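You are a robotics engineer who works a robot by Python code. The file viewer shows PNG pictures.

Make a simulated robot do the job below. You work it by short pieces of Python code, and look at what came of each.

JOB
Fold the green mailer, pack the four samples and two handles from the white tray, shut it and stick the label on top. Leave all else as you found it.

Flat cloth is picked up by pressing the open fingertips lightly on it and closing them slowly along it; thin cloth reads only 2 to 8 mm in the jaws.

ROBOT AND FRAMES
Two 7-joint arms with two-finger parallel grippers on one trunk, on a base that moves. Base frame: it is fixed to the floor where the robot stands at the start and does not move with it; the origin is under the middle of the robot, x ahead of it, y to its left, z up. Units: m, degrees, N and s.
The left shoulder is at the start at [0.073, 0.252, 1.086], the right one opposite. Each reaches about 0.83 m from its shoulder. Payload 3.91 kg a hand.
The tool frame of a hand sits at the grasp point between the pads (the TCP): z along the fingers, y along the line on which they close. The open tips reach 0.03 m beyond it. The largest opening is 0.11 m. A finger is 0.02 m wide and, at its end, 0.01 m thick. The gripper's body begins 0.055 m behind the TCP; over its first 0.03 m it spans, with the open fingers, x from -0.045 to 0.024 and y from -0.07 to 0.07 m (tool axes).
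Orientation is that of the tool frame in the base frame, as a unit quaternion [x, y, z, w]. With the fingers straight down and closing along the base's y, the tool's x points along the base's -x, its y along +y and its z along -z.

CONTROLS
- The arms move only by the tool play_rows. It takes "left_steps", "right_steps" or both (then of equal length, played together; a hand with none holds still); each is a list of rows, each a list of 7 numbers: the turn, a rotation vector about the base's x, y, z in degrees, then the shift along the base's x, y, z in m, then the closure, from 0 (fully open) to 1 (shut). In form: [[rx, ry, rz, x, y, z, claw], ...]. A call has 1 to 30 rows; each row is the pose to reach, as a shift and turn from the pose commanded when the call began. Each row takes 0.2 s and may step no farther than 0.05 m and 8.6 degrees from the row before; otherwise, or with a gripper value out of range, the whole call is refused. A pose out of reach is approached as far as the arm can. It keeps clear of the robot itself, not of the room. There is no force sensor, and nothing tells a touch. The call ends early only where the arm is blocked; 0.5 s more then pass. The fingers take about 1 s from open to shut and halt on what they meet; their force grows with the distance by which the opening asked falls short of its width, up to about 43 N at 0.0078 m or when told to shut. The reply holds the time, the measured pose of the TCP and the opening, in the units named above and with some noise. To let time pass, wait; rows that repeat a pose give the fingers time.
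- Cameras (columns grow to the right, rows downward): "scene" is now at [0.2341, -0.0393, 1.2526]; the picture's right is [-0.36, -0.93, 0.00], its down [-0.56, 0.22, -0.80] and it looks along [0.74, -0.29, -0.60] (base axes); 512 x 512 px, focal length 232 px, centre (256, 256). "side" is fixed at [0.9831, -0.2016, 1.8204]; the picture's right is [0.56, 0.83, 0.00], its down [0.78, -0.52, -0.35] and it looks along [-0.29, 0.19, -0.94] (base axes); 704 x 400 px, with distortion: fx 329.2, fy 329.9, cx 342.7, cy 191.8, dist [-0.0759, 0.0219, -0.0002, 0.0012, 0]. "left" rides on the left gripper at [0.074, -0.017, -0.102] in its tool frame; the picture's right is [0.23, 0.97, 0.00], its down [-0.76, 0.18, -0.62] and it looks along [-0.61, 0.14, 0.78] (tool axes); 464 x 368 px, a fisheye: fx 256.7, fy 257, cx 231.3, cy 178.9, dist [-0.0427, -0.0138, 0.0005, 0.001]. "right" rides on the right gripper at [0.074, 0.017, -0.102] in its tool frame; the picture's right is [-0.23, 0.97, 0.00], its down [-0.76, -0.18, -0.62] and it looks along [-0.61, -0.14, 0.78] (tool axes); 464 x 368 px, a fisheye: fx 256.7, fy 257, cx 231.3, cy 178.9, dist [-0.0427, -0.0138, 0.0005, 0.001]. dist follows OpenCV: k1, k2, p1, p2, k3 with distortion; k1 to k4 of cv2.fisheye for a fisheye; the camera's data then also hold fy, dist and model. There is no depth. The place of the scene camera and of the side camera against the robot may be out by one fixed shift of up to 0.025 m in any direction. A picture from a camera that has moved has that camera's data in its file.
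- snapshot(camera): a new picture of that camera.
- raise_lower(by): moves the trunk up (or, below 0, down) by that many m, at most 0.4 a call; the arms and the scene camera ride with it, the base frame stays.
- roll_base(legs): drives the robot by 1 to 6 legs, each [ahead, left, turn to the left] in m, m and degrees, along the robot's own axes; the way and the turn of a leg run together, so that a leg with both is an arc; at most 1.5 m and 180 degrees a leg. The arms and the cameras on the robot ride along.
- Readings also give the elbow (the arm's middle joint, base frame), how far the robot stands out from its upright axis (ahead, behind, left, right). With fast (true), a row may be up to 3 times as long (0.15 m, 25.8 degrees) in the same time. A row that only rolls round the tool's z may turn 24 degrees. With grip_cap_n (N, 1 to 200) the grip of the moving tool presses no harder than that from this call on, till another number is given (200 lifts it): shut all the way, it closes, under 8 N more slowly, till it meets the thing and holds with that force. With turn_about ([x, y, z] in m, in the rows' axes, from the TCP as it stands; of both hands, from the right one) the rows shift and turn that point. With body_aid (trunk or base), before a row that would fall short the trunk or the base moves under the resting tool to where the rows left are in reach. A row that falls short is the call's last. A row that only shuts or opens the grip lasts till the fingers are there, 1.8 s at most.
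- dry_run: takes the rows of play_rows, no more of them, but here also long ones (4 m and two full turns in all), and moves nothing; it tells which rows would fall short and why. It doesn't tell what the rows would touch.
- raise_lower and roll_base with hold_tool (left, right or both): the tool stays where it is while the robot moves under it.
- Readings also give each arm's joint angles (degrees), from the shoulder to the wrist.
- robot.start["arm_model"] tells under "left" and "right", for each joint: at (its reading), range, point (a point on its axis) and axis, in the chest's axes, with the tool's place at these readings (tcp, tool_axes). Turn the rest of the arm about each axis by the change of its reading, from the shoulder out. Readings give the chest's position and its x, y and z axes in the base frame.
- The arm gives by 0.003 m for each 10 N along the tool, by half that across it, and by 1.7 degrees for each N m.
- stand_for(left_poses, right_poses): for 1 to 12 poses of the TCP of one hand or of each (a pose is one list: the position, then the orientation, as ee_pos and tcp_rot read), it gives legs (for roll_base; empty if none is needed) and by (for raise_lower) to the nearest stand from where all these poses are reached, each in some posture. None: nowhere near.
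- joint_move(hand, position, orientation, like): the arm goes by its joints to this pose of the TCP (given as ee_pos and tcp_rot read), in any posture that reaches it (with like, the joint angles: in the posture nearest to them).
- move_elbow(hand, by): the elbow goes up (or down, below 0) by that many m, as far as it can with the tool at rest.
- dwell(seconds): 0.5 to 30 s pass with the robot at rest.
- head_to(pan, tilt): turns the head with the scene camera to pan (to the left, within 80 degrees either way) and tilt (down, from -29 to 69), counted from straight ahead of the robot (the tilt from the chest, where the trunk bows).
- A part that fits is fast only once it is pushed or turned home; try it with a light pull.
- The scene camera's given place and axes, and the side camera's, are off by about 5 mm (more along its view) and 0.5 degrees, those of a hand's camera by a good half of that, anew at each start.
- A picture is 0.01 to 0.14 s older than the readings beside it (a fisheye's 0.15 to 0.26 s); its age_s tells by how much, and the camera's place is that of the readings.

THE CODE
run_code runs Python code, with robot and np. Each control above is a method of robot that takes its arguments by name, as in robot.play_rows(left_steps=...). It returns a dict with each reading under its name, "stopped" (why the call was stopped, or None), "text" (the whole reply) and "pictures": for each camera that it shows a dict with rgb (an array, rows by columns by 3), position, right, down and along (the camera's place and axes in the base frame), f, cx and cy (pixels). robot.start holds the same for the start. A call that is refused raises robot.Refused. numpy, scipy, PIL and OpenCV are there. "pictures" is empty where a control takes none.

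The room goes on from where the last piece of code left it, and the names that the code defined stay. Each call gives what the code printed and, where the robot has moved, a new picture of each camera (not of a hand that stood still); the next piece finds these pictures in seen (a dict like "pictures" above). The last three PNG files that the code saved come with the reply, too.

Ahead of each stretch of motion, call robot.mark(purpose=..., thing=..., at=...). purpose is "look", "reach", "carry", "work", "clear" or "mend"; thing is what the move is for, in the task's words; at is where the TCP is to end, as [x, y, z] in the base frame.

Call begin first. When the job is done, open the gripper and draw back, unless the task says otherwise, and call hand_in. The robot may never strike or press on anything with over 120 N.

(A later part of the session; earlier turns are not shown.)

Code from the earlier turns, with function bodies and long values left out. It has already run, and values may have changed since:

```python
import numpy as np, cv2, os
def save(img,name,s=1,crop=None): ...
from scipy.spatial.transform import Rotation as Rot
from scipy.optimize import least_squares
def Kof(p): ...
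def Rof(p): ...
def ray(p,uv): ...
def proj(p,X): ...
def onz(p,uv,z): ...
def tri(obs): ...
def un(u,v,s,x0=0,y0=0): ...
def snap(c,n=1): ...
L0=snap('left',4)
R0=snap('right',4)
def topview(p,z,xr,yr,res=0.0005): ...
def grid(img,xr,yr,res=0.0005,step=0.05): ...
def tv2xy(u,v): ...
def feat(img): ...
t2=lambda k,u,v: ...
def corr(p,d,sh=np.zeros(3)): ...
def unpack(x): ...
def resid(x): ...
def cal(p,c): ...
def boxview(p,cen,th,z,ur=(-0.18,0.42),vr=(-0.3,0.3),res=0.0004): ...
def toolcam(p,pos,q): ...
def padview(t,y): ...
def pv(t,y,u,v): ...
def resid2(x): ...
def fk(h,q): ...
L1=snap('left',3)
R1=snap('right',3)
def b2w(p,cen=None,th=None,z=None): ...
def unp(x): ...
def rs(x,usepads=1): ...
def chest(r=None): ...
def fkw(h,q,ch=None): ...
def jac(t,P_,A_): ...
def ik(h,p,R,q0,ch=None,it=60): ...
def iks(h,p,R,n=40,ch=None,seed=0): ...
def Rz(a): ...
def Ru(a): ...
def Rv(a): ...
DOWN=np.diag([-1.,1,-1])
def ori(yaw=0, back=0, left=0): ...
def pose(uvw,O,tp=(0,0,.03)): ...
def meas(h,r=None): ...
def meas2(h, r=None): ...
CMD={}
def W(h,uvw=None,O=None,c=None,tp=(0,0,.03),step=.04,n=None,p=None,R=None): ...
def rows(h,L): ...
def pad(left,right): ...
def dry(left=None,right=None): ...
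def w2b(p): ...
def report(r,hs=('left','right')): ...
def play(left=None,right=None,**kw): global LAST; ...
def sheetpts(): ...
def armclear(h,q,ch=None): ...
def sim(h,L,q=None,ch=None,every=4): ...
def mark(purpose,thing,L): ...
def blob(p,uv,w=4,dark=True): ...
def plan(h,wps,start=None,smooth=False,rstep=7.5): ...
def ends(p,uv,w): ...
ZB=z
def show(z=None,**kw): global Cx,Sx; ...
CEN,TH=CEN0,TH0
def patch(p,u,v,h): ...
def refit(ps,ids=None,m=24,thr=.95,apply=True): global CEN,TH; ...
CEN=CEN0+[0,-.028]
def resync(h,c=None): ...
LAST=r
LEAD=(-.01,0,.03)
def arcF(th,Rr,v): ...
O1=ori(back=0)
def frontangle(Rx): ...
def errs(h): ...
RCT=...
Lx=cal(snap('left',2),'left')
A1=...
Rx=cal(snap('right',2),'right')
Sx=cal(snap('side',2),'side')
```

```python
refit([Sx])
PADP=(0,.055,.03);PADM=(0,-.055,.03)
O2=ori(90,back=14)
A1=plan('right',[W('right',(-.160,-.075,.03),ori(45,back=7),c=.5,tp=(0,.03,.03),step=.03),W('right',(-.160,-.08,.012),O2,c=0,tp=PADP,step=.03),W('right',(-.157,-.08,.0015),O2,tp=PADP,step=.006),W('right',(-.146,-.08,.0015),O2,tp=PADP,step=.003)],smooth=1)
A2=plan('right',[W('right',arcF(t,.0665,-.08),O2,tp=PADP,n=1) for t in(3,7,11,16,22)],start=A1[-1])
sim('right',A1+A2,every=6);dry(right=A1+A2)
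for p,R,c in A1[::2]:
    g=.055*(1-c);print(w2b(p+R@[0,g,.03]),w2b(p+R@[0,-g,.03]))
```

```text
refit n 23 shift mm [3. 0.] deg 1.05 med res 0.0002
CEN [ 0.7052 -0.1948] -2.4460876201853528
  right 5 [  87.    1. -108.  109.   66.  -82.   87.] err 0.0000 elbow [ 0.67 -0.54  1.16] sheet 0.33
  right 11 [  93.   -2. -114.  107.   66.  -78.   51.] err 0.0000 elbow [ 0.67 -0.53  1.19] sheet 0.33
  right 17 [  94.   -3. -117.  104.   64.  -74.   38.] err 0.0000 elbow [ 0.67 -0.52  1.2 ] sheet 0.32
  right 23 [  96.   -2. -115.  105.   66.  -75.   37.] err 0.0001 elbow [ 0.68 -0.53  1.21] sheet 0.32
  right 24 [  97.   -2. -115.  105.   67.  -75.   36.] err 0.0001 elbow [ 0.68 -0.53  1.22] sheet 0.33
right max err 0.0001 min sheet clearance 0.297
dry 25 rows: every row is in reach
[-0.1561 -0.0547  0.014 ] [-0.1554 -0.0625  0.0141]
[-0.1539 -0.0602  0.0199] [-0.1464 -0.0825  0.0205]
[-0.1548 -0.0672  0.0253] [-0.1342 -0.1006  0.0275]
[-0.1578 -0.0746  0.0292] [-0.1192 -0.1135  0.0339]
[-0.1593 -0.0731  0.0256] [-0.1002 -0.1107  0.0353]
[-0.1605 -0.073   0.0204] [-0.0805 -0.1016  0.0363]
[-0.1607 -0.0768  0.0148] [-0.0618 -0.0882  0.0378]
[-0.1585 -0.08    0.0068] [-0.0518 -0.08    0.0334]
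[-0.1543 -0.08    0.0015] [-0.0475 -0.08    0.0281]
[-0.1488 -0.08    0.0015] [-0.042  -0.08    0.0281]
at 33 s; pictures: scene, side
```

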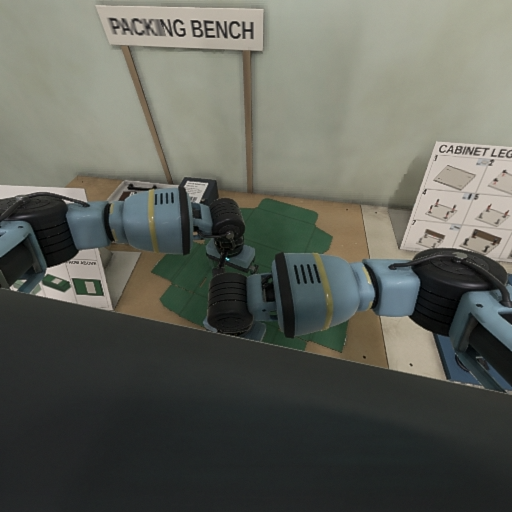

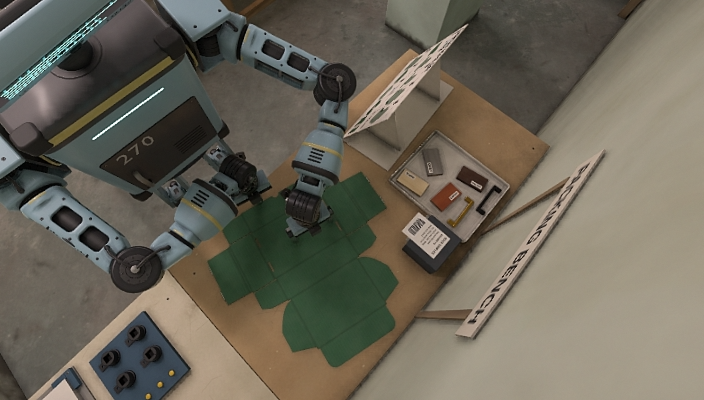

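```python
mark('mend','front wall of the green mailer',A1)
r=play(right=A1)
errs('right')
Rx=cal(snap('right',2),'right');save(np.clip(Rx['rgb']*1.5,0,255).astype(np.uint8),'a.png',3);save(np.clip(Rx['rgb']*1.5,0,255).astype(np.uint8),'b.png',9,(260,40,420,200))
Sx=cal(snap('side',2),'side');refit([Sx],apply=False)
```

```text
t 37.2 stopped None {"right joints allow a turn about the tool's z of": [190.0, -190.0]}
left tip(box) [0.0077 0.0446 0.0022] err mm [ 0.4 -0.1  4.7] deg [-0.1 -0.6  0.6] grip 0.1102 q [  79   33  -92   94 -110   78 -129] elbow [0.52 0.07 1.13]
right tip(box) [-0.096  -0.0793  0.017 ] err mm [-3.   0.7  2.3] deg [-0.1  0.7  0.2] grip 0.11 q [  94   -3 -116  104   65  -74   37] elbow [ 0.67 -0.52  1.19]
right err mm [[-3.0, 0.7, 2.3], [-1.7, 2.1, 0.8], [-2.7, 1.2, 2.7]] [-2.5  1.3  1.9] deg [[-0.1, 0.7, 0.2], [-0.1, 0.5, 0.2], [-0.1, 0.6, 0.1]]
refit n 24 shift mm [1.6 0.1] deg 0.73 med res 0.0003
at 37 s; pictures: scene, right, side, a.png, b.png
```

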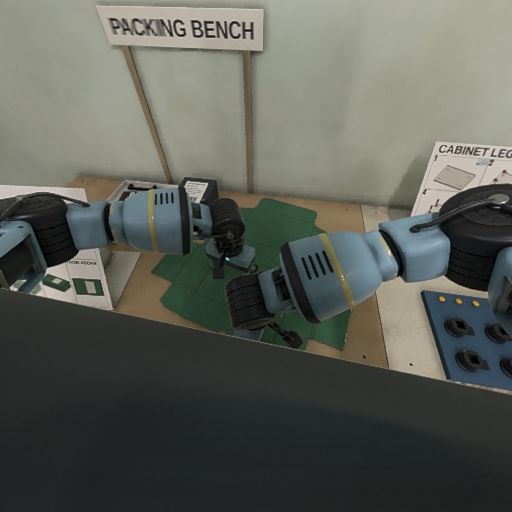

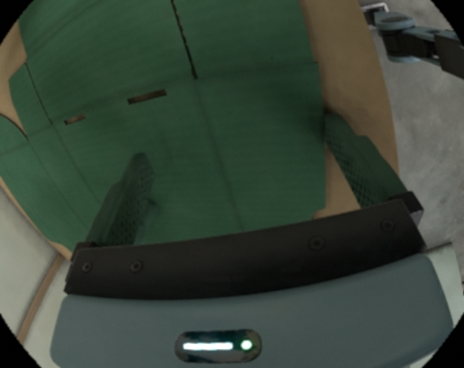

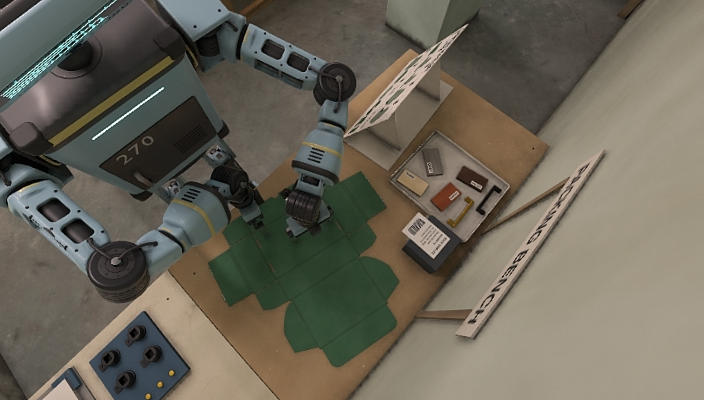

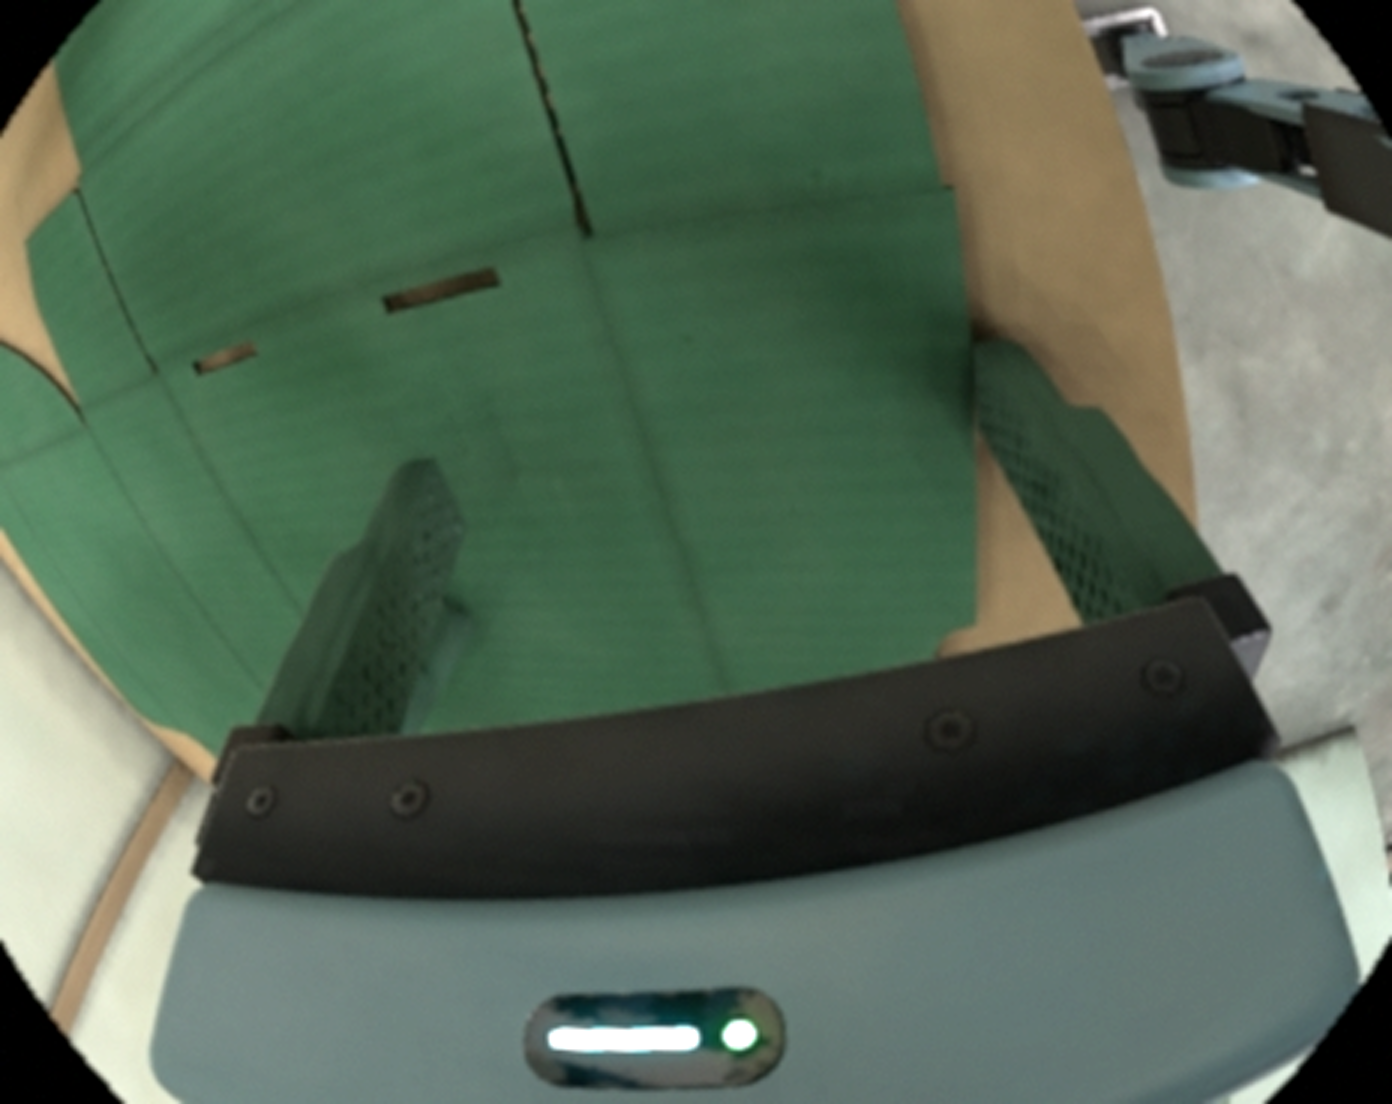

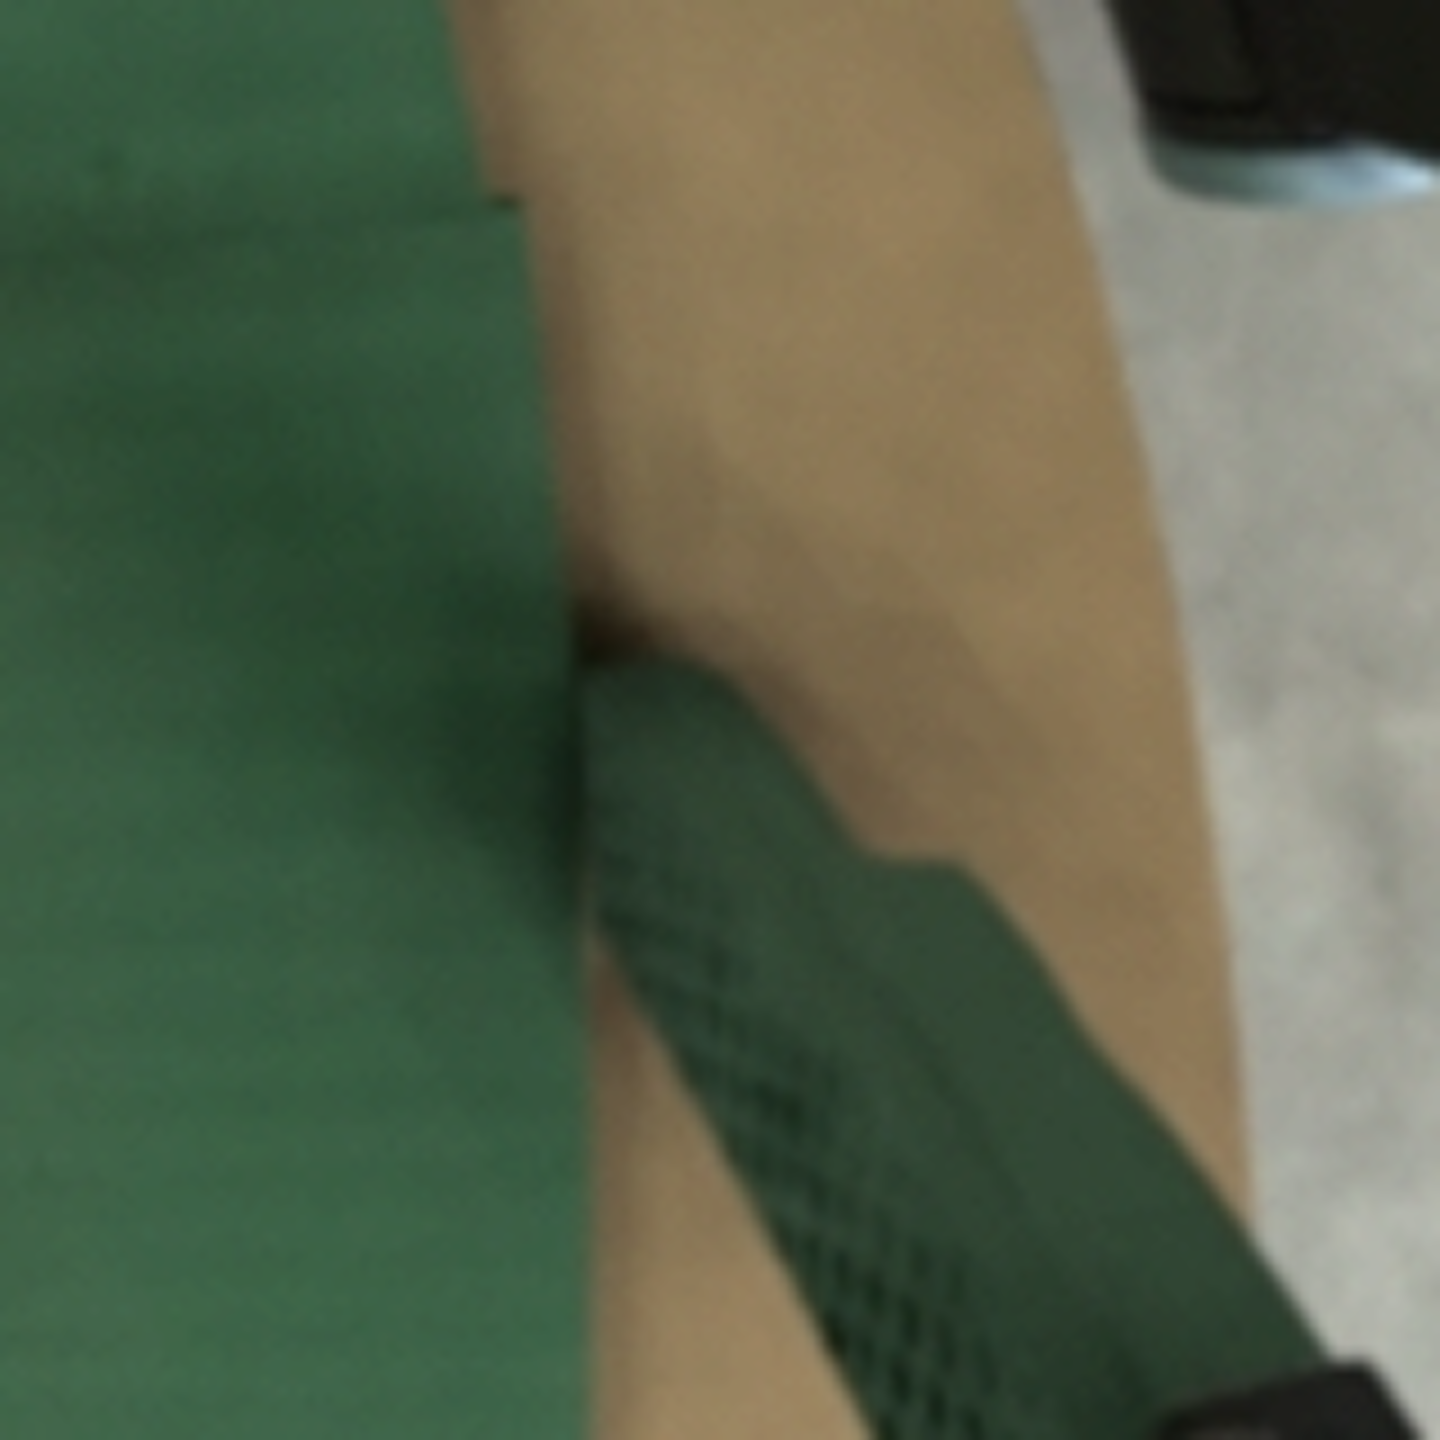

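```python
A2=plan('right',[W('right',arcF(t,Rr,-.08),O2,tp=PADP,n=1) for t,Rr in((4,.0672),(8,.067),(13,.0667),(19,.0665))])
mark('work','front wall of the green mailer',A2)
r=play(right=A2)
errs('right')
Rx=cal(snap('right',2),'right');save(np.clip(Rx['rgb']*1.5,0,255).astype(np.uint8),'a.png',3)
Sx=cal(snap('side',2),'side');refit([Sx],apply=False)
```

```text
t 38.3 stopped None {"right joints allow a turn about the tool's z of": [170.0, -210.0]}
left tip(box) [0.0077 0.0447 0.0021] err mm [ 0.5 -0.1  4.6] deg [ 0.  -0.5  0.6] grip 0.1102 q [  79   33  -92   94 -110   78 -129] elbow [0.52 0.07 1.13]
right tip(box) [-0.0891 -0.0804  0.0365] err mm [-1.  -0.3  0.5] deg [-0.1  0.1 -0.1] grip 0.11 q [  96   -2 -114  105   67  -76   36] elbow [ 0.68 -0.53  1.21]
right err mm [[-1.0, -0.3, 0.5], [-0.5, 0.9, -0.3], [-1.2, 0.3, 1.6]] [-0.9  0.3  0.6] deg [[-0.1, 0.1, -0.1], [-0.1, -0.0, -0.0], [-0.0, 0.2, -0.1]]
refit n 24 shift mm [1.9 0.2] deg 0.91 med res 0.0002
at 38 s; pictures: scene, right, side, a.png
```

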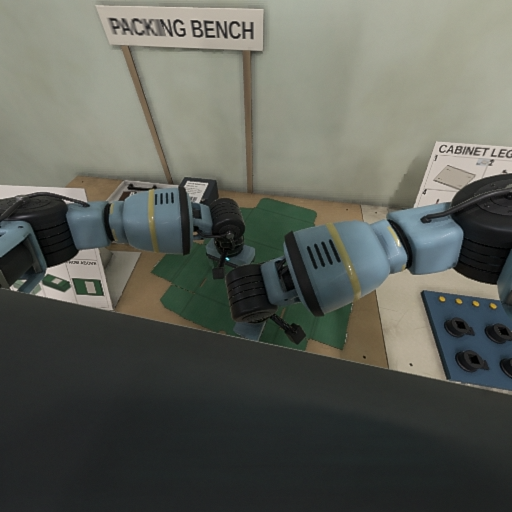

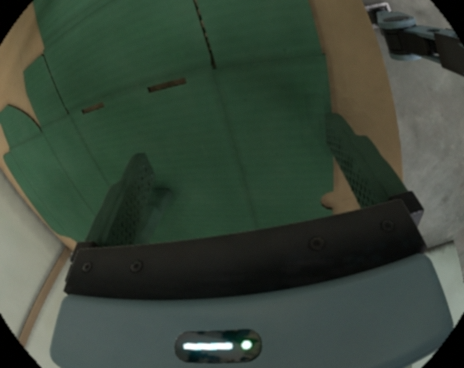

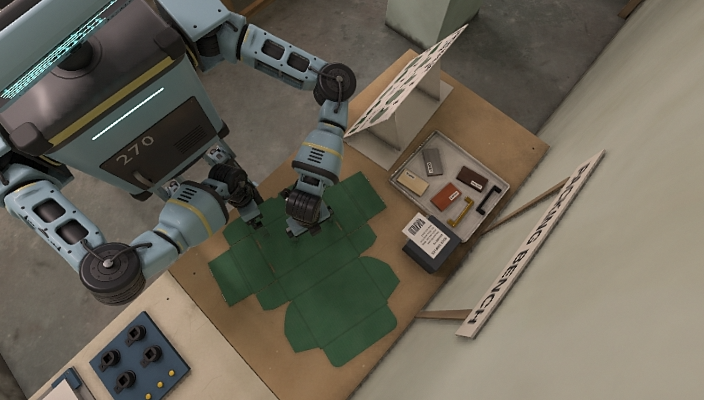

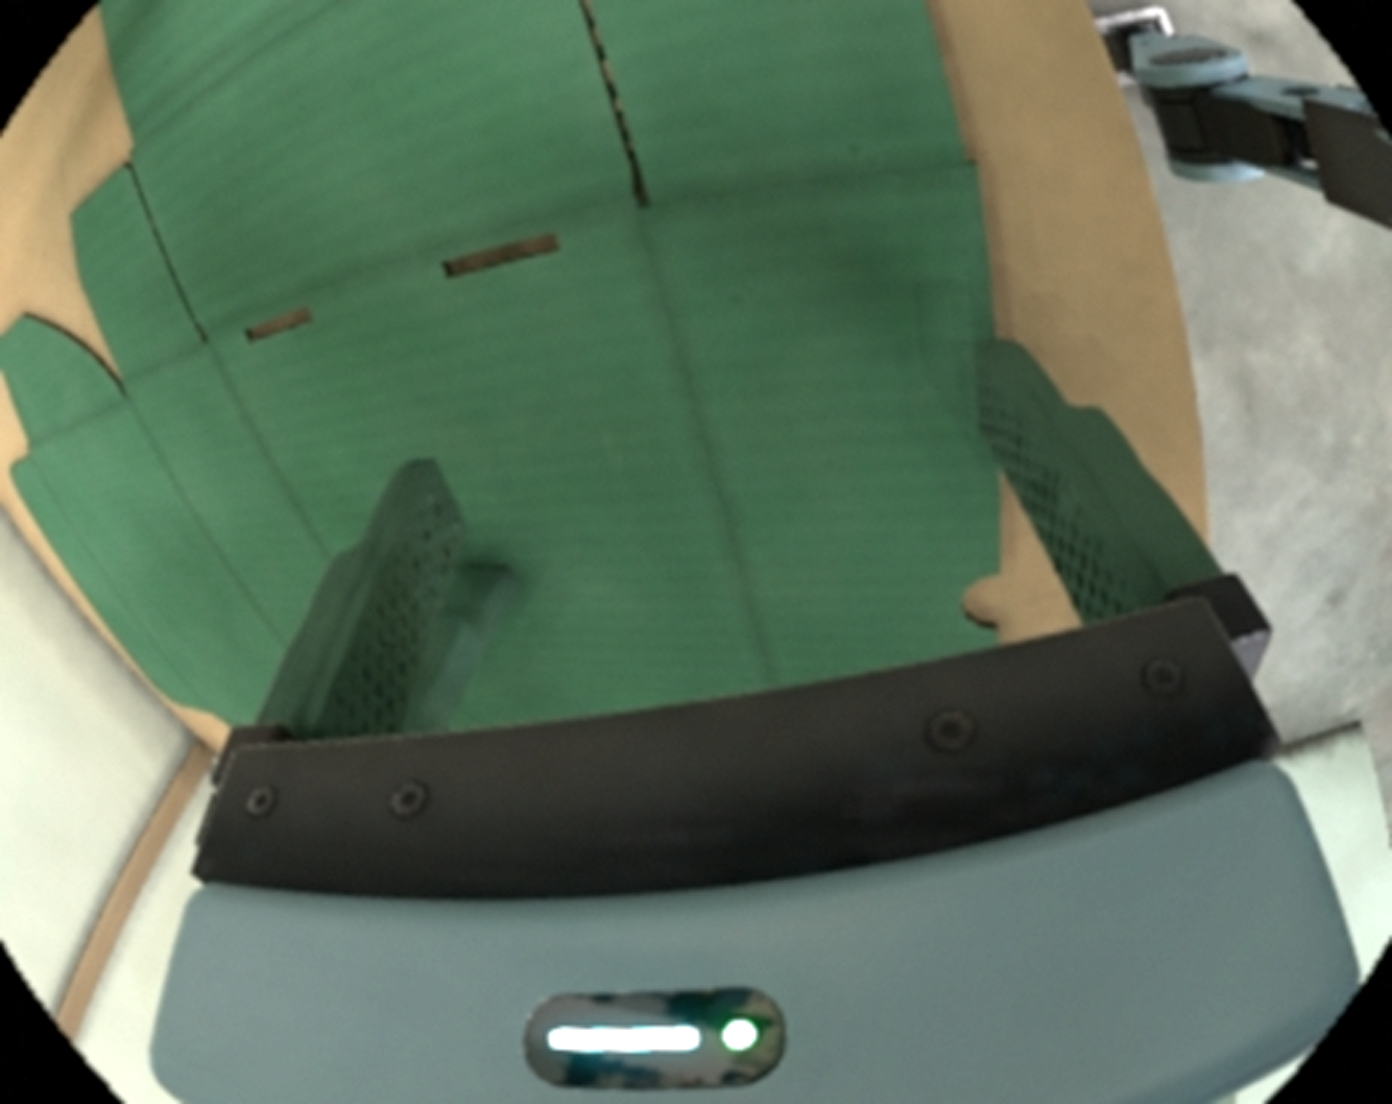

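```python
refit([Sx])
O2=ori(90,back=6)
p,R,c=CMD['left'];Rb=Rz(np.degrees(TH))
LL=plan('left',[W('left',p=p+[0,0,-.006],R=Rb@Ru(.25)@Rb.T@R,n=3)])
A1=plan('right',[W('right',(-.156,-.073,.013),ori(90,back=10),tp=PADP,step=.02),W('right',(-.157,-.07,.001),O2,tp=PADP,step=.007),W('right',(-.143,-.07,.001),O2,tp=PADP,step=.004)])
A2=plan('right',[W('right',arcF(t,Rr,-.07),O2,tp=PADP,n=1) for t,Rr in((4,.064),(9,.0632),(15,.0625))],start=A1[-1])
dry(right=A1+A2,left=LL)
mark('mend','front wall of the green mailer',A1)
r=play(right=A1,left=LL)
errs('right');errs('left')
Rx=cal(snap('right',2),'right');save(np.clip(Rx['rgb']*1.5,0,255).astype(np.uint8),'a.png',3)
Sx=cal(snap('side',2),'side');refit([Sx],apply=False)
```

```text
refit n 24 shift mm [1.9 0.2] deg 0.91 med res 0.0002
CEN [ 0.7071 -0.1948] -1.5363809642323842
dry 11 rows: every row is in reach
t 40.2 stopped None {"left joints allow a turn about the tool's z of": [40.0, -340.0], "right joints allow a turn about the tool's z of": [190.0, -200.0]}
left tip(box) [0.0071 0.0438 0.0026] err mm [ 1.  -0.8 11.1] deg [-0.3 -0.6  0.8] grip 0.1102 q [  78   33  -92   94 -110   78 -129] elbow [0.52 0.08 1.14]
right tip(box) [-0.0933 -0.072   0.006 ] err mm [-4.6 -1.9 -0.7] deg [-0.2  0.7  0.5] grip 0.11 q [  92   -1 -114   98   72  -71   26] elbow [ 0.68 -0.54  1.18]
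right err mm [[-4.6, -1.9, -0.7], [-6.6, -0.1, 0.8], [-7.6, -1.7, 0.4]] [-6.3 -1.2  0.1] deg [[-0.2, 0.7, 0.5], [-0.2, 0.7, 0.4], [-0.1, 0.8, 0.4]]
left err mm [[1.0, -0.8, 11.1], [0.7, -0.7, 11.8], [-1.1, -0.5, 10.9]] [ 0.2 -0.7 11.3] deg [[-0.3, -0.6, 0.8], [-0.2, -0.6, 0.7], [-0.3, -0.5, 0.6]]
refit n 22 shift mm [ 2.  -0.1] deg 0.55 med res 0.0002
at 40 s; pictures: scene, right, side, a.png
```

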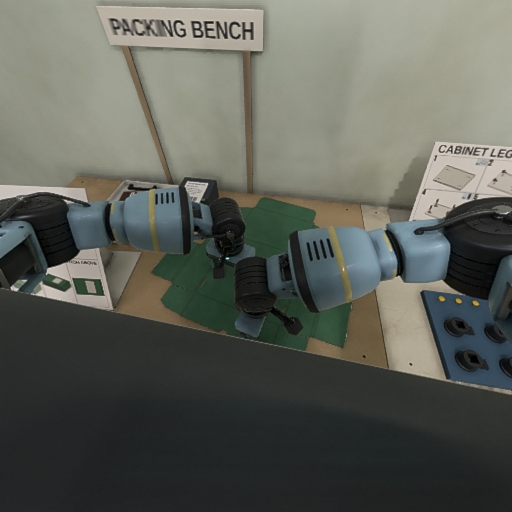

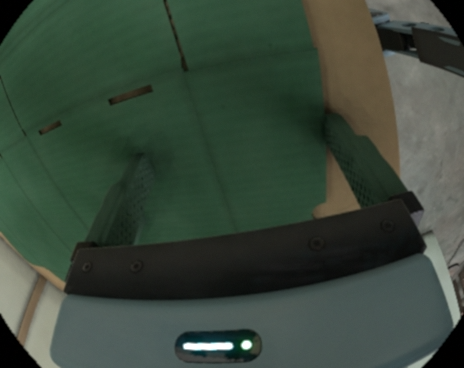

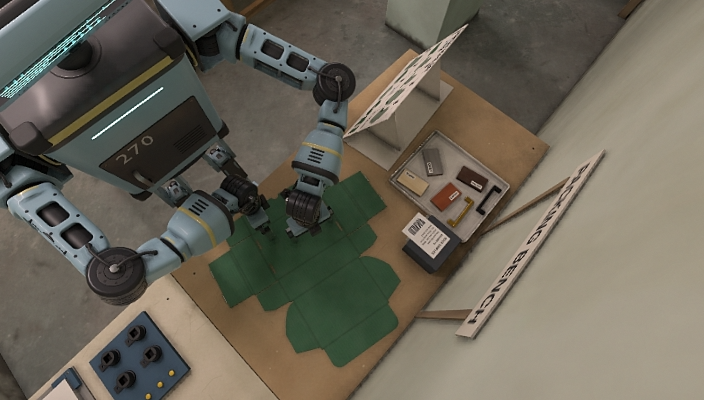

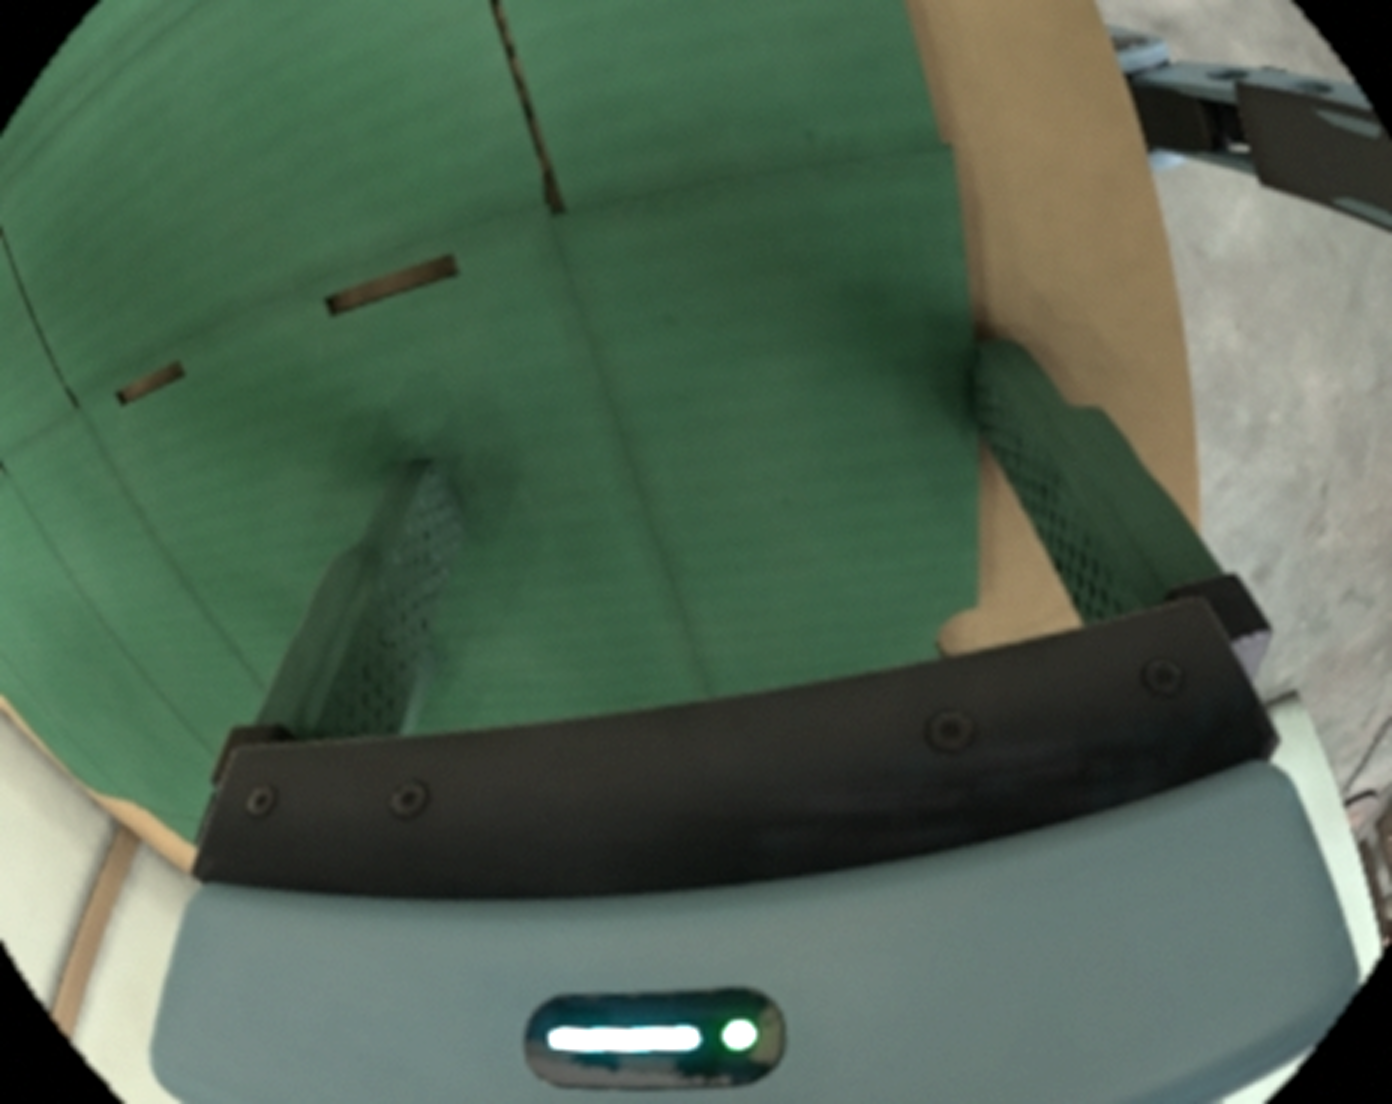

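```python
Rprev=Rx
A2=plan('right',[W('right',(-.143,-.07,.004),O2,tp=PADP,n=1),W('right',(-.1425,-.07,.007),O2,tp=PADP,n=1)])
mark('work','front wall of the green mailer',A2)
r=play(right=A2)
errs('right')
Rx=cal(snap('right',2),'right')
save(np.hstack([np.clip(q['rgb'][20:240,160:400]*1.5,0,255).astype(np.uint8) for q in(Rprev,Rx)]),'a.png',4)
```

```text
t 40.9 stopped None {"right joints allow a turn about the tool's z of": [190.0, -200.0]}
left tip(box) [0.0072 0.0438 0.0025] err mm [ 1.2 -0.8 11. ] deg [-0.3 -0.5  0.8] grip 0.1101 q [  78   33  -92   94 -110   78 -129] elbow [0.52 0.07 1.14]
right tip(box) [-0.0943 -0.0718  0.0109] err mm [-6.1 -1.7 -1.8] deg [-0.3  0.8  0.6] grip 0.11 q [  93   -1 -114   98   73  -70   26] elbow [ 0.67 -0.53  1.19]
right err mm [[-6.1, -1.7, -1.8], [-5.1, -1.4, -1.1], [-7.6, -2.2, -1.3]] [-6.3 -1.7 -1.4] deg [[-0.3, 0.8, 0.6], [-0.2, 0.8, 0.6], [-0.3, 0.9, 0.5]]
at 41 s; pictures: scene, right, side, a.png
```

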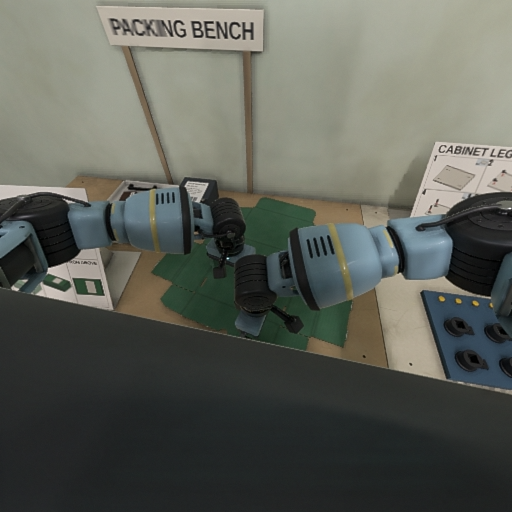

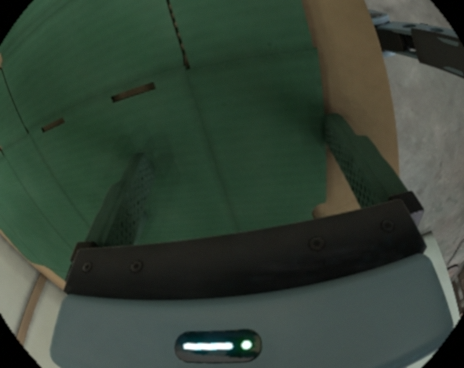

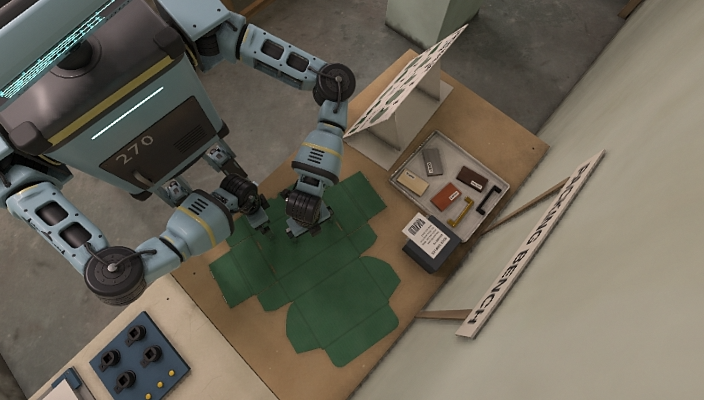

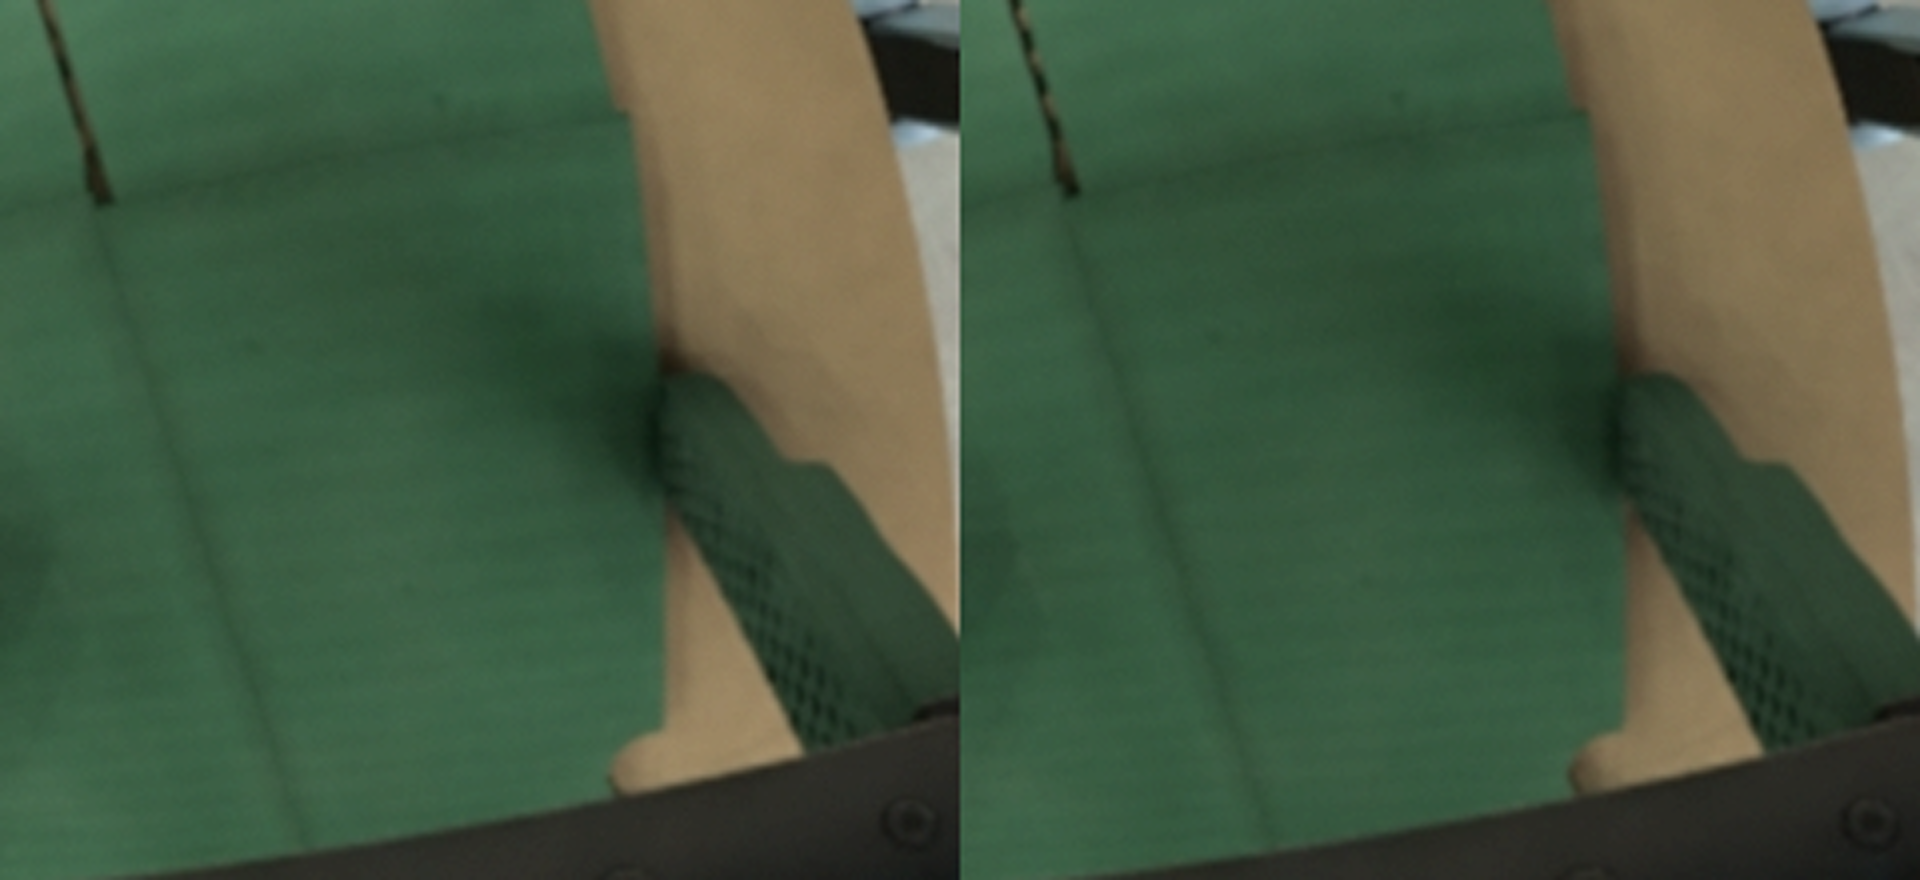

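```python
Rprev=Rx
def arcF2(th,Rr,v,uc=-.0758): t=np.radians(th);return (uc-Rr*np.cos(t),v,.002+Rr*np.sin(t))
A2=plan('right',[W('right',arcF2(t,Rr,-.07),O2,tp=PADP,n=1) for t,Rr in((8,.0665),(12,.0665),(17,.0665),(22,.0667))])
mark('work','front wall of the green mailer',A2)
r=play(right=A2)
errs('right')
Rx=cal(snap('right',2),'right')
save(np.hstack([np.clip(q['rgb'][20:240,160:400]*1.5,0,255).astype(np.uint8) for q in(Rprev,Rx)]),'a.png',4)
```

```text
t 42.6 stopped None {"right joints allow a turn about the tool's z of": [180.0, -200.0]}
left tip(box) [0.0074 0.0436 0.0025] err mm [ 1.4 -1.  11. ] deg [-0.1 -0.3  0.7] grip 0.1101 q [  78   33  -92   94 -110   78 -129] elbow [0.52 0.07 1.14]
right tip(box) [-0.0826 -0.0706  0.0339] err mm [ 0.3 -0.7  1.1] deg [ 0.2 -0.1 -0.1] grip 0.11 q [  95    0 -112   99   75  -72   25] elbow [ 0.68 -0.54  1.2 ]
right err mm [[0.3, -0.7, 1.1], [0.8, 0.9, 1.9], [0.5, 0.8, 0.8]] [0.5 0.4 1.3] deg [[0.2, -0.1, -0.1], [0.2, -0.2, -0.0], [0.2, -0.1, -0.0]]
at 43 s; pictures: scene, right, side, a.png
```

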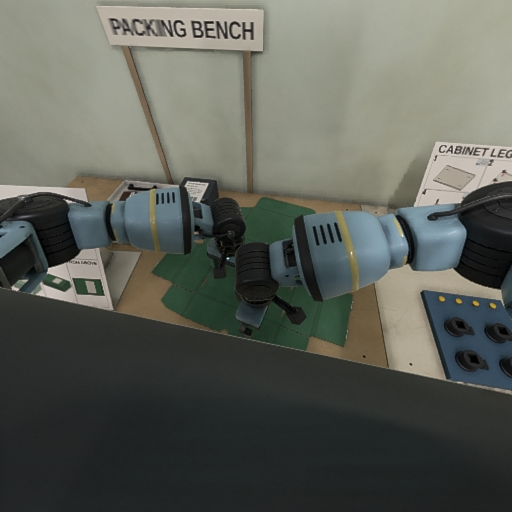

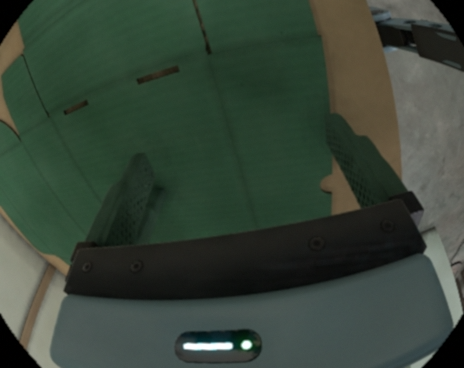

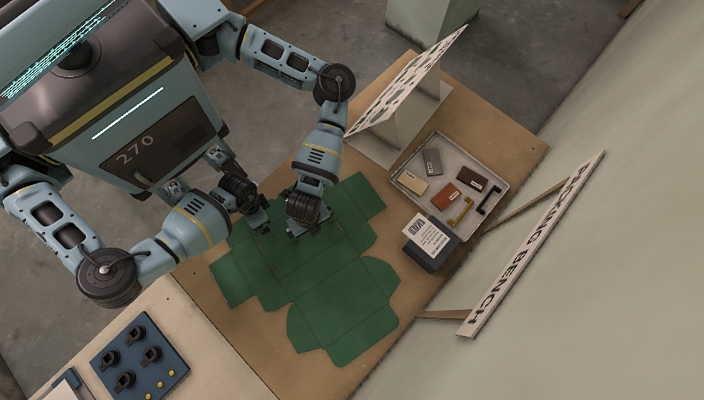

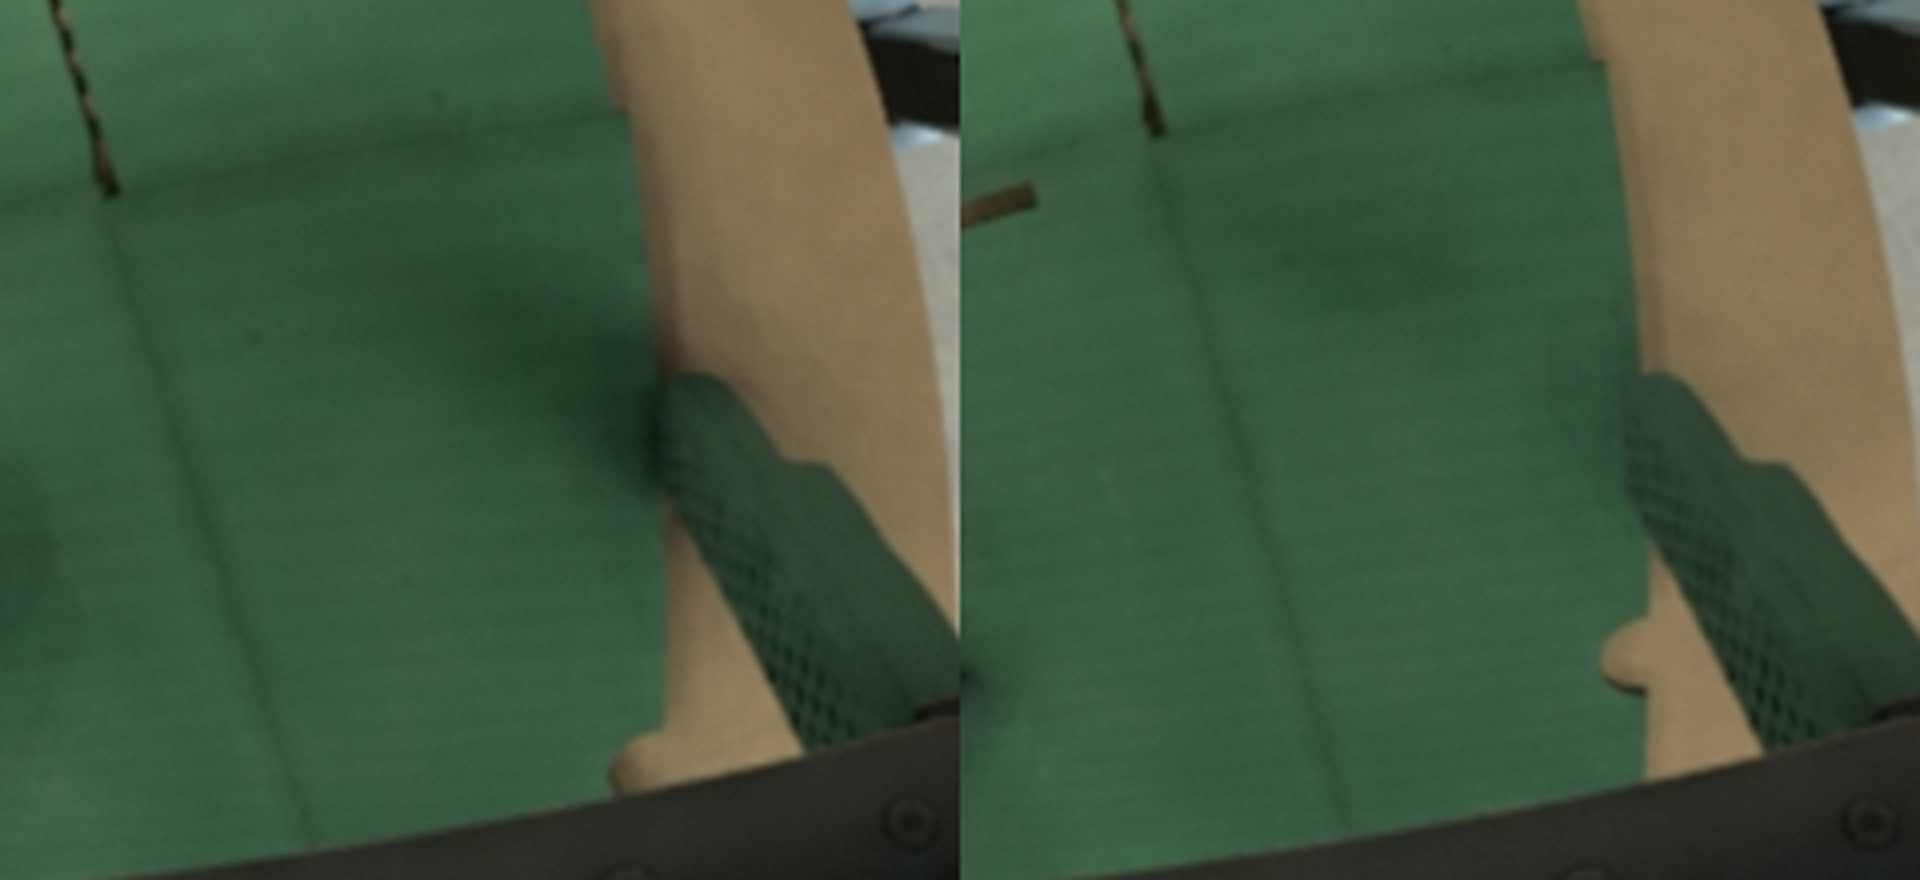

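```python
HW=0.0015
def sym(P_): return [(u,-v) for u,v in P_]
PAN={'base':(None,None,None,[(-.078,.1225),(.078,.1225),(.078,-.1225),(-.078,-.1225)]),
'front':('base',(-.078,0),(0,1),[(-.078,.119),(-.1505,.119),(-.1505,.011),(-.1425,.008),(-.1395,0),(-.1425,-.008),(-.1505,-.011),(-.1505,-.119),(-.078,-.119)]),
'back':('base',(.078,0),(0,-1),[(.078,.119),(.1505,.119),(.1505,-.119),(.078,-.119)]),
'lid':('back',(.1505,0),(0,-1),[(.1505,.1115),(.304,.1115),(.304,-.1115),(.1505,-.1115)]),
'tuck':('lid',(.304,0),(0,-1),[(.304,.1065),(.352,.1065),(.365,.101),(.371,.088),(.371,-.088),(.365,-.101),(.352,-.1065),(.304,-.1065)])}
for s,n in((1,'L'),(-1,'R')):
    f=(lambda P_:P_) if s==1 else sym
    PAN['ef'+n]=('front',(0,.119*s),(s,0),f([(-.081,.119),(-.081,.19),(-.085,.1937),(-.132,.1937),(-.1445,.169),(-.1485,.119)]))
    PAN['eb'+n]=('back',(0,.119*s),(s,0),f([(.081,.119),(.081,.19),(.085,.1937),(.132,.1937),(.1445,.169),(.1485,.119)]))
    PAN['out'+n]=('base',(0,.1225*s),(s,0),f([(-.0795,.1225),(-.0795,.195),(.0795,.195),(.0795,.1225)]))
    PAN['sp'+n]=('out'+n,(0,.195*s),(s,0),f([(-.076,.195),(-.076,.202),(.076,.202),(.076,.195)]))
    PAN['in'+n]=('sp'+n,(0,.202*s),(s,0),f([(-.076,.202),(-.0725,.2725),(-.055,.2725),(-.053,.277),(-.029,.277),(-.027,.2725),(.027,.2725),(.029,.277),(.053,.277),(.055,.2725),(.0725,.2725),(.076,.202)]))
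    PAN['dust'+n]=('lid',(0,.1115*s),(s,0),f([(.155,.1115),(.161,.128),(.178,.147),(.2,.164),(.222,.1745),(.275,.1745),(.296,.1115)]))
ANG={k:0. for k in PAN}
def ptf(n,A=None):
    A=ANG if A is None else A;par,o,ax,_=PAN[n]
    if par is None: return np.eye(3),np.zeros(3)
    Rp,tp=ptf(par,A);o=np.array([*o,HW]);R=Rot.from_rotvec(np.radians(A[n])*np.array([*ax,0.])).as_matrix()
    return Rp@R,Rp@(o-R@o)+tp
def ppt(n,uv,A=None,off=0.):
    R,t=ptf(n,A);uv=np.array(uv,float).reshape(-1,2);return np.c_[uv,np.full(len(uv),HW+off)]@R.T+t
def overlay(p,A=None,s=3,crop=None,gain=1.4,only=None):
    im=np.clip(p['rgb']*gain,0,255).astype(np.uint8);x0=y0=0
    if crop: x0,y0,x1,y1=crop;im=im[y0:y1,x0:x1]
    im=cv2.resize(im,None,fx=s,fy=s,interpolation=cv2.INTER_CUBIC)
    for n,(_,_,_,poly) in PAN.items():
        if only and n not in only: continue
        X=ppt(n,poly+poly[:1],A);X=np.vstack([np.linspace(a,b,8) for a,b in zip(X[:-1],X[1:])]);Xw=b2w(X)
        ok=((Xw-p['position'])@np.array(p['along']))>0.01
        uv=((proj(p,Xw)-[x0,y0]+.5)*s-.5)
        for i in range(len(uv)-1):
            if ok[i] and ok[i+1] and i%2==0 and np.abs(uv[i:i+2]).max()<5e3: cv2.line(im,tuple(map(int,uv[i].round())),tuple(map(int,uv[i+1].round())),(255,255,0),1,cv2.LINE_AA)
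    return im
def fitang(obs_,names_,free=False):
    # obs_: (camera, panel, (u,v) on the flat blank, pixel)
    def f(x):
        A=dict(ANG);A.update(zip(names_,x[:len(names_)]));d=x[len(names_):]/1e3 if free else np.zeros(3)
        return np.concatenate([proj(p,b2w(ppt(n,uv,A),cen=CEN+d[:2],th=TH+d[2]*10))[0]-px for p,n,uv,px in obs_]+([d*1e2] if free else []))
    s=least_squares(f,np.r_[[ANG[n] for n in names_],np.zeros(3 if free else 0)]);print(dict(zip(names_,s.x.round(1))),s.x[len(names_):].round(1),'res',s.fun.round(1));return s.x
Sx=cal(snap('side',2),'side');refit([Sx])
c4=lambda u,v:un(u-960,v,4,160,20)
x_=fitang([(Rx,'front',(-.1505,-.119),c4(1606,62)),(Rx,'front',(-.1505,-.011),c4(1645,617)),(Rx,'front',(-.1505,.011),c4(1645,690)),(Rx,'base',(-.078,-.119),c4(1158,136))],['front'],free=True)
ANG['front']=x_[0];save(overlay(Rx),'a.png')
```

```text
refit n 23 shift mm [ 3.2 -0.1] deg 0.94 med res 0.0002
CEN [ 0.7104 -0.1949] -0.5987288626199823
{'front': np.float64(1.2)} [-0.3 -0.5 -0.9] res [ 0.6  0.9  0.4 -1.1 -0.   0.5 -1.  -0.3 -0.  -0.  -0.1]
at 43 s; pictures: a.png
```

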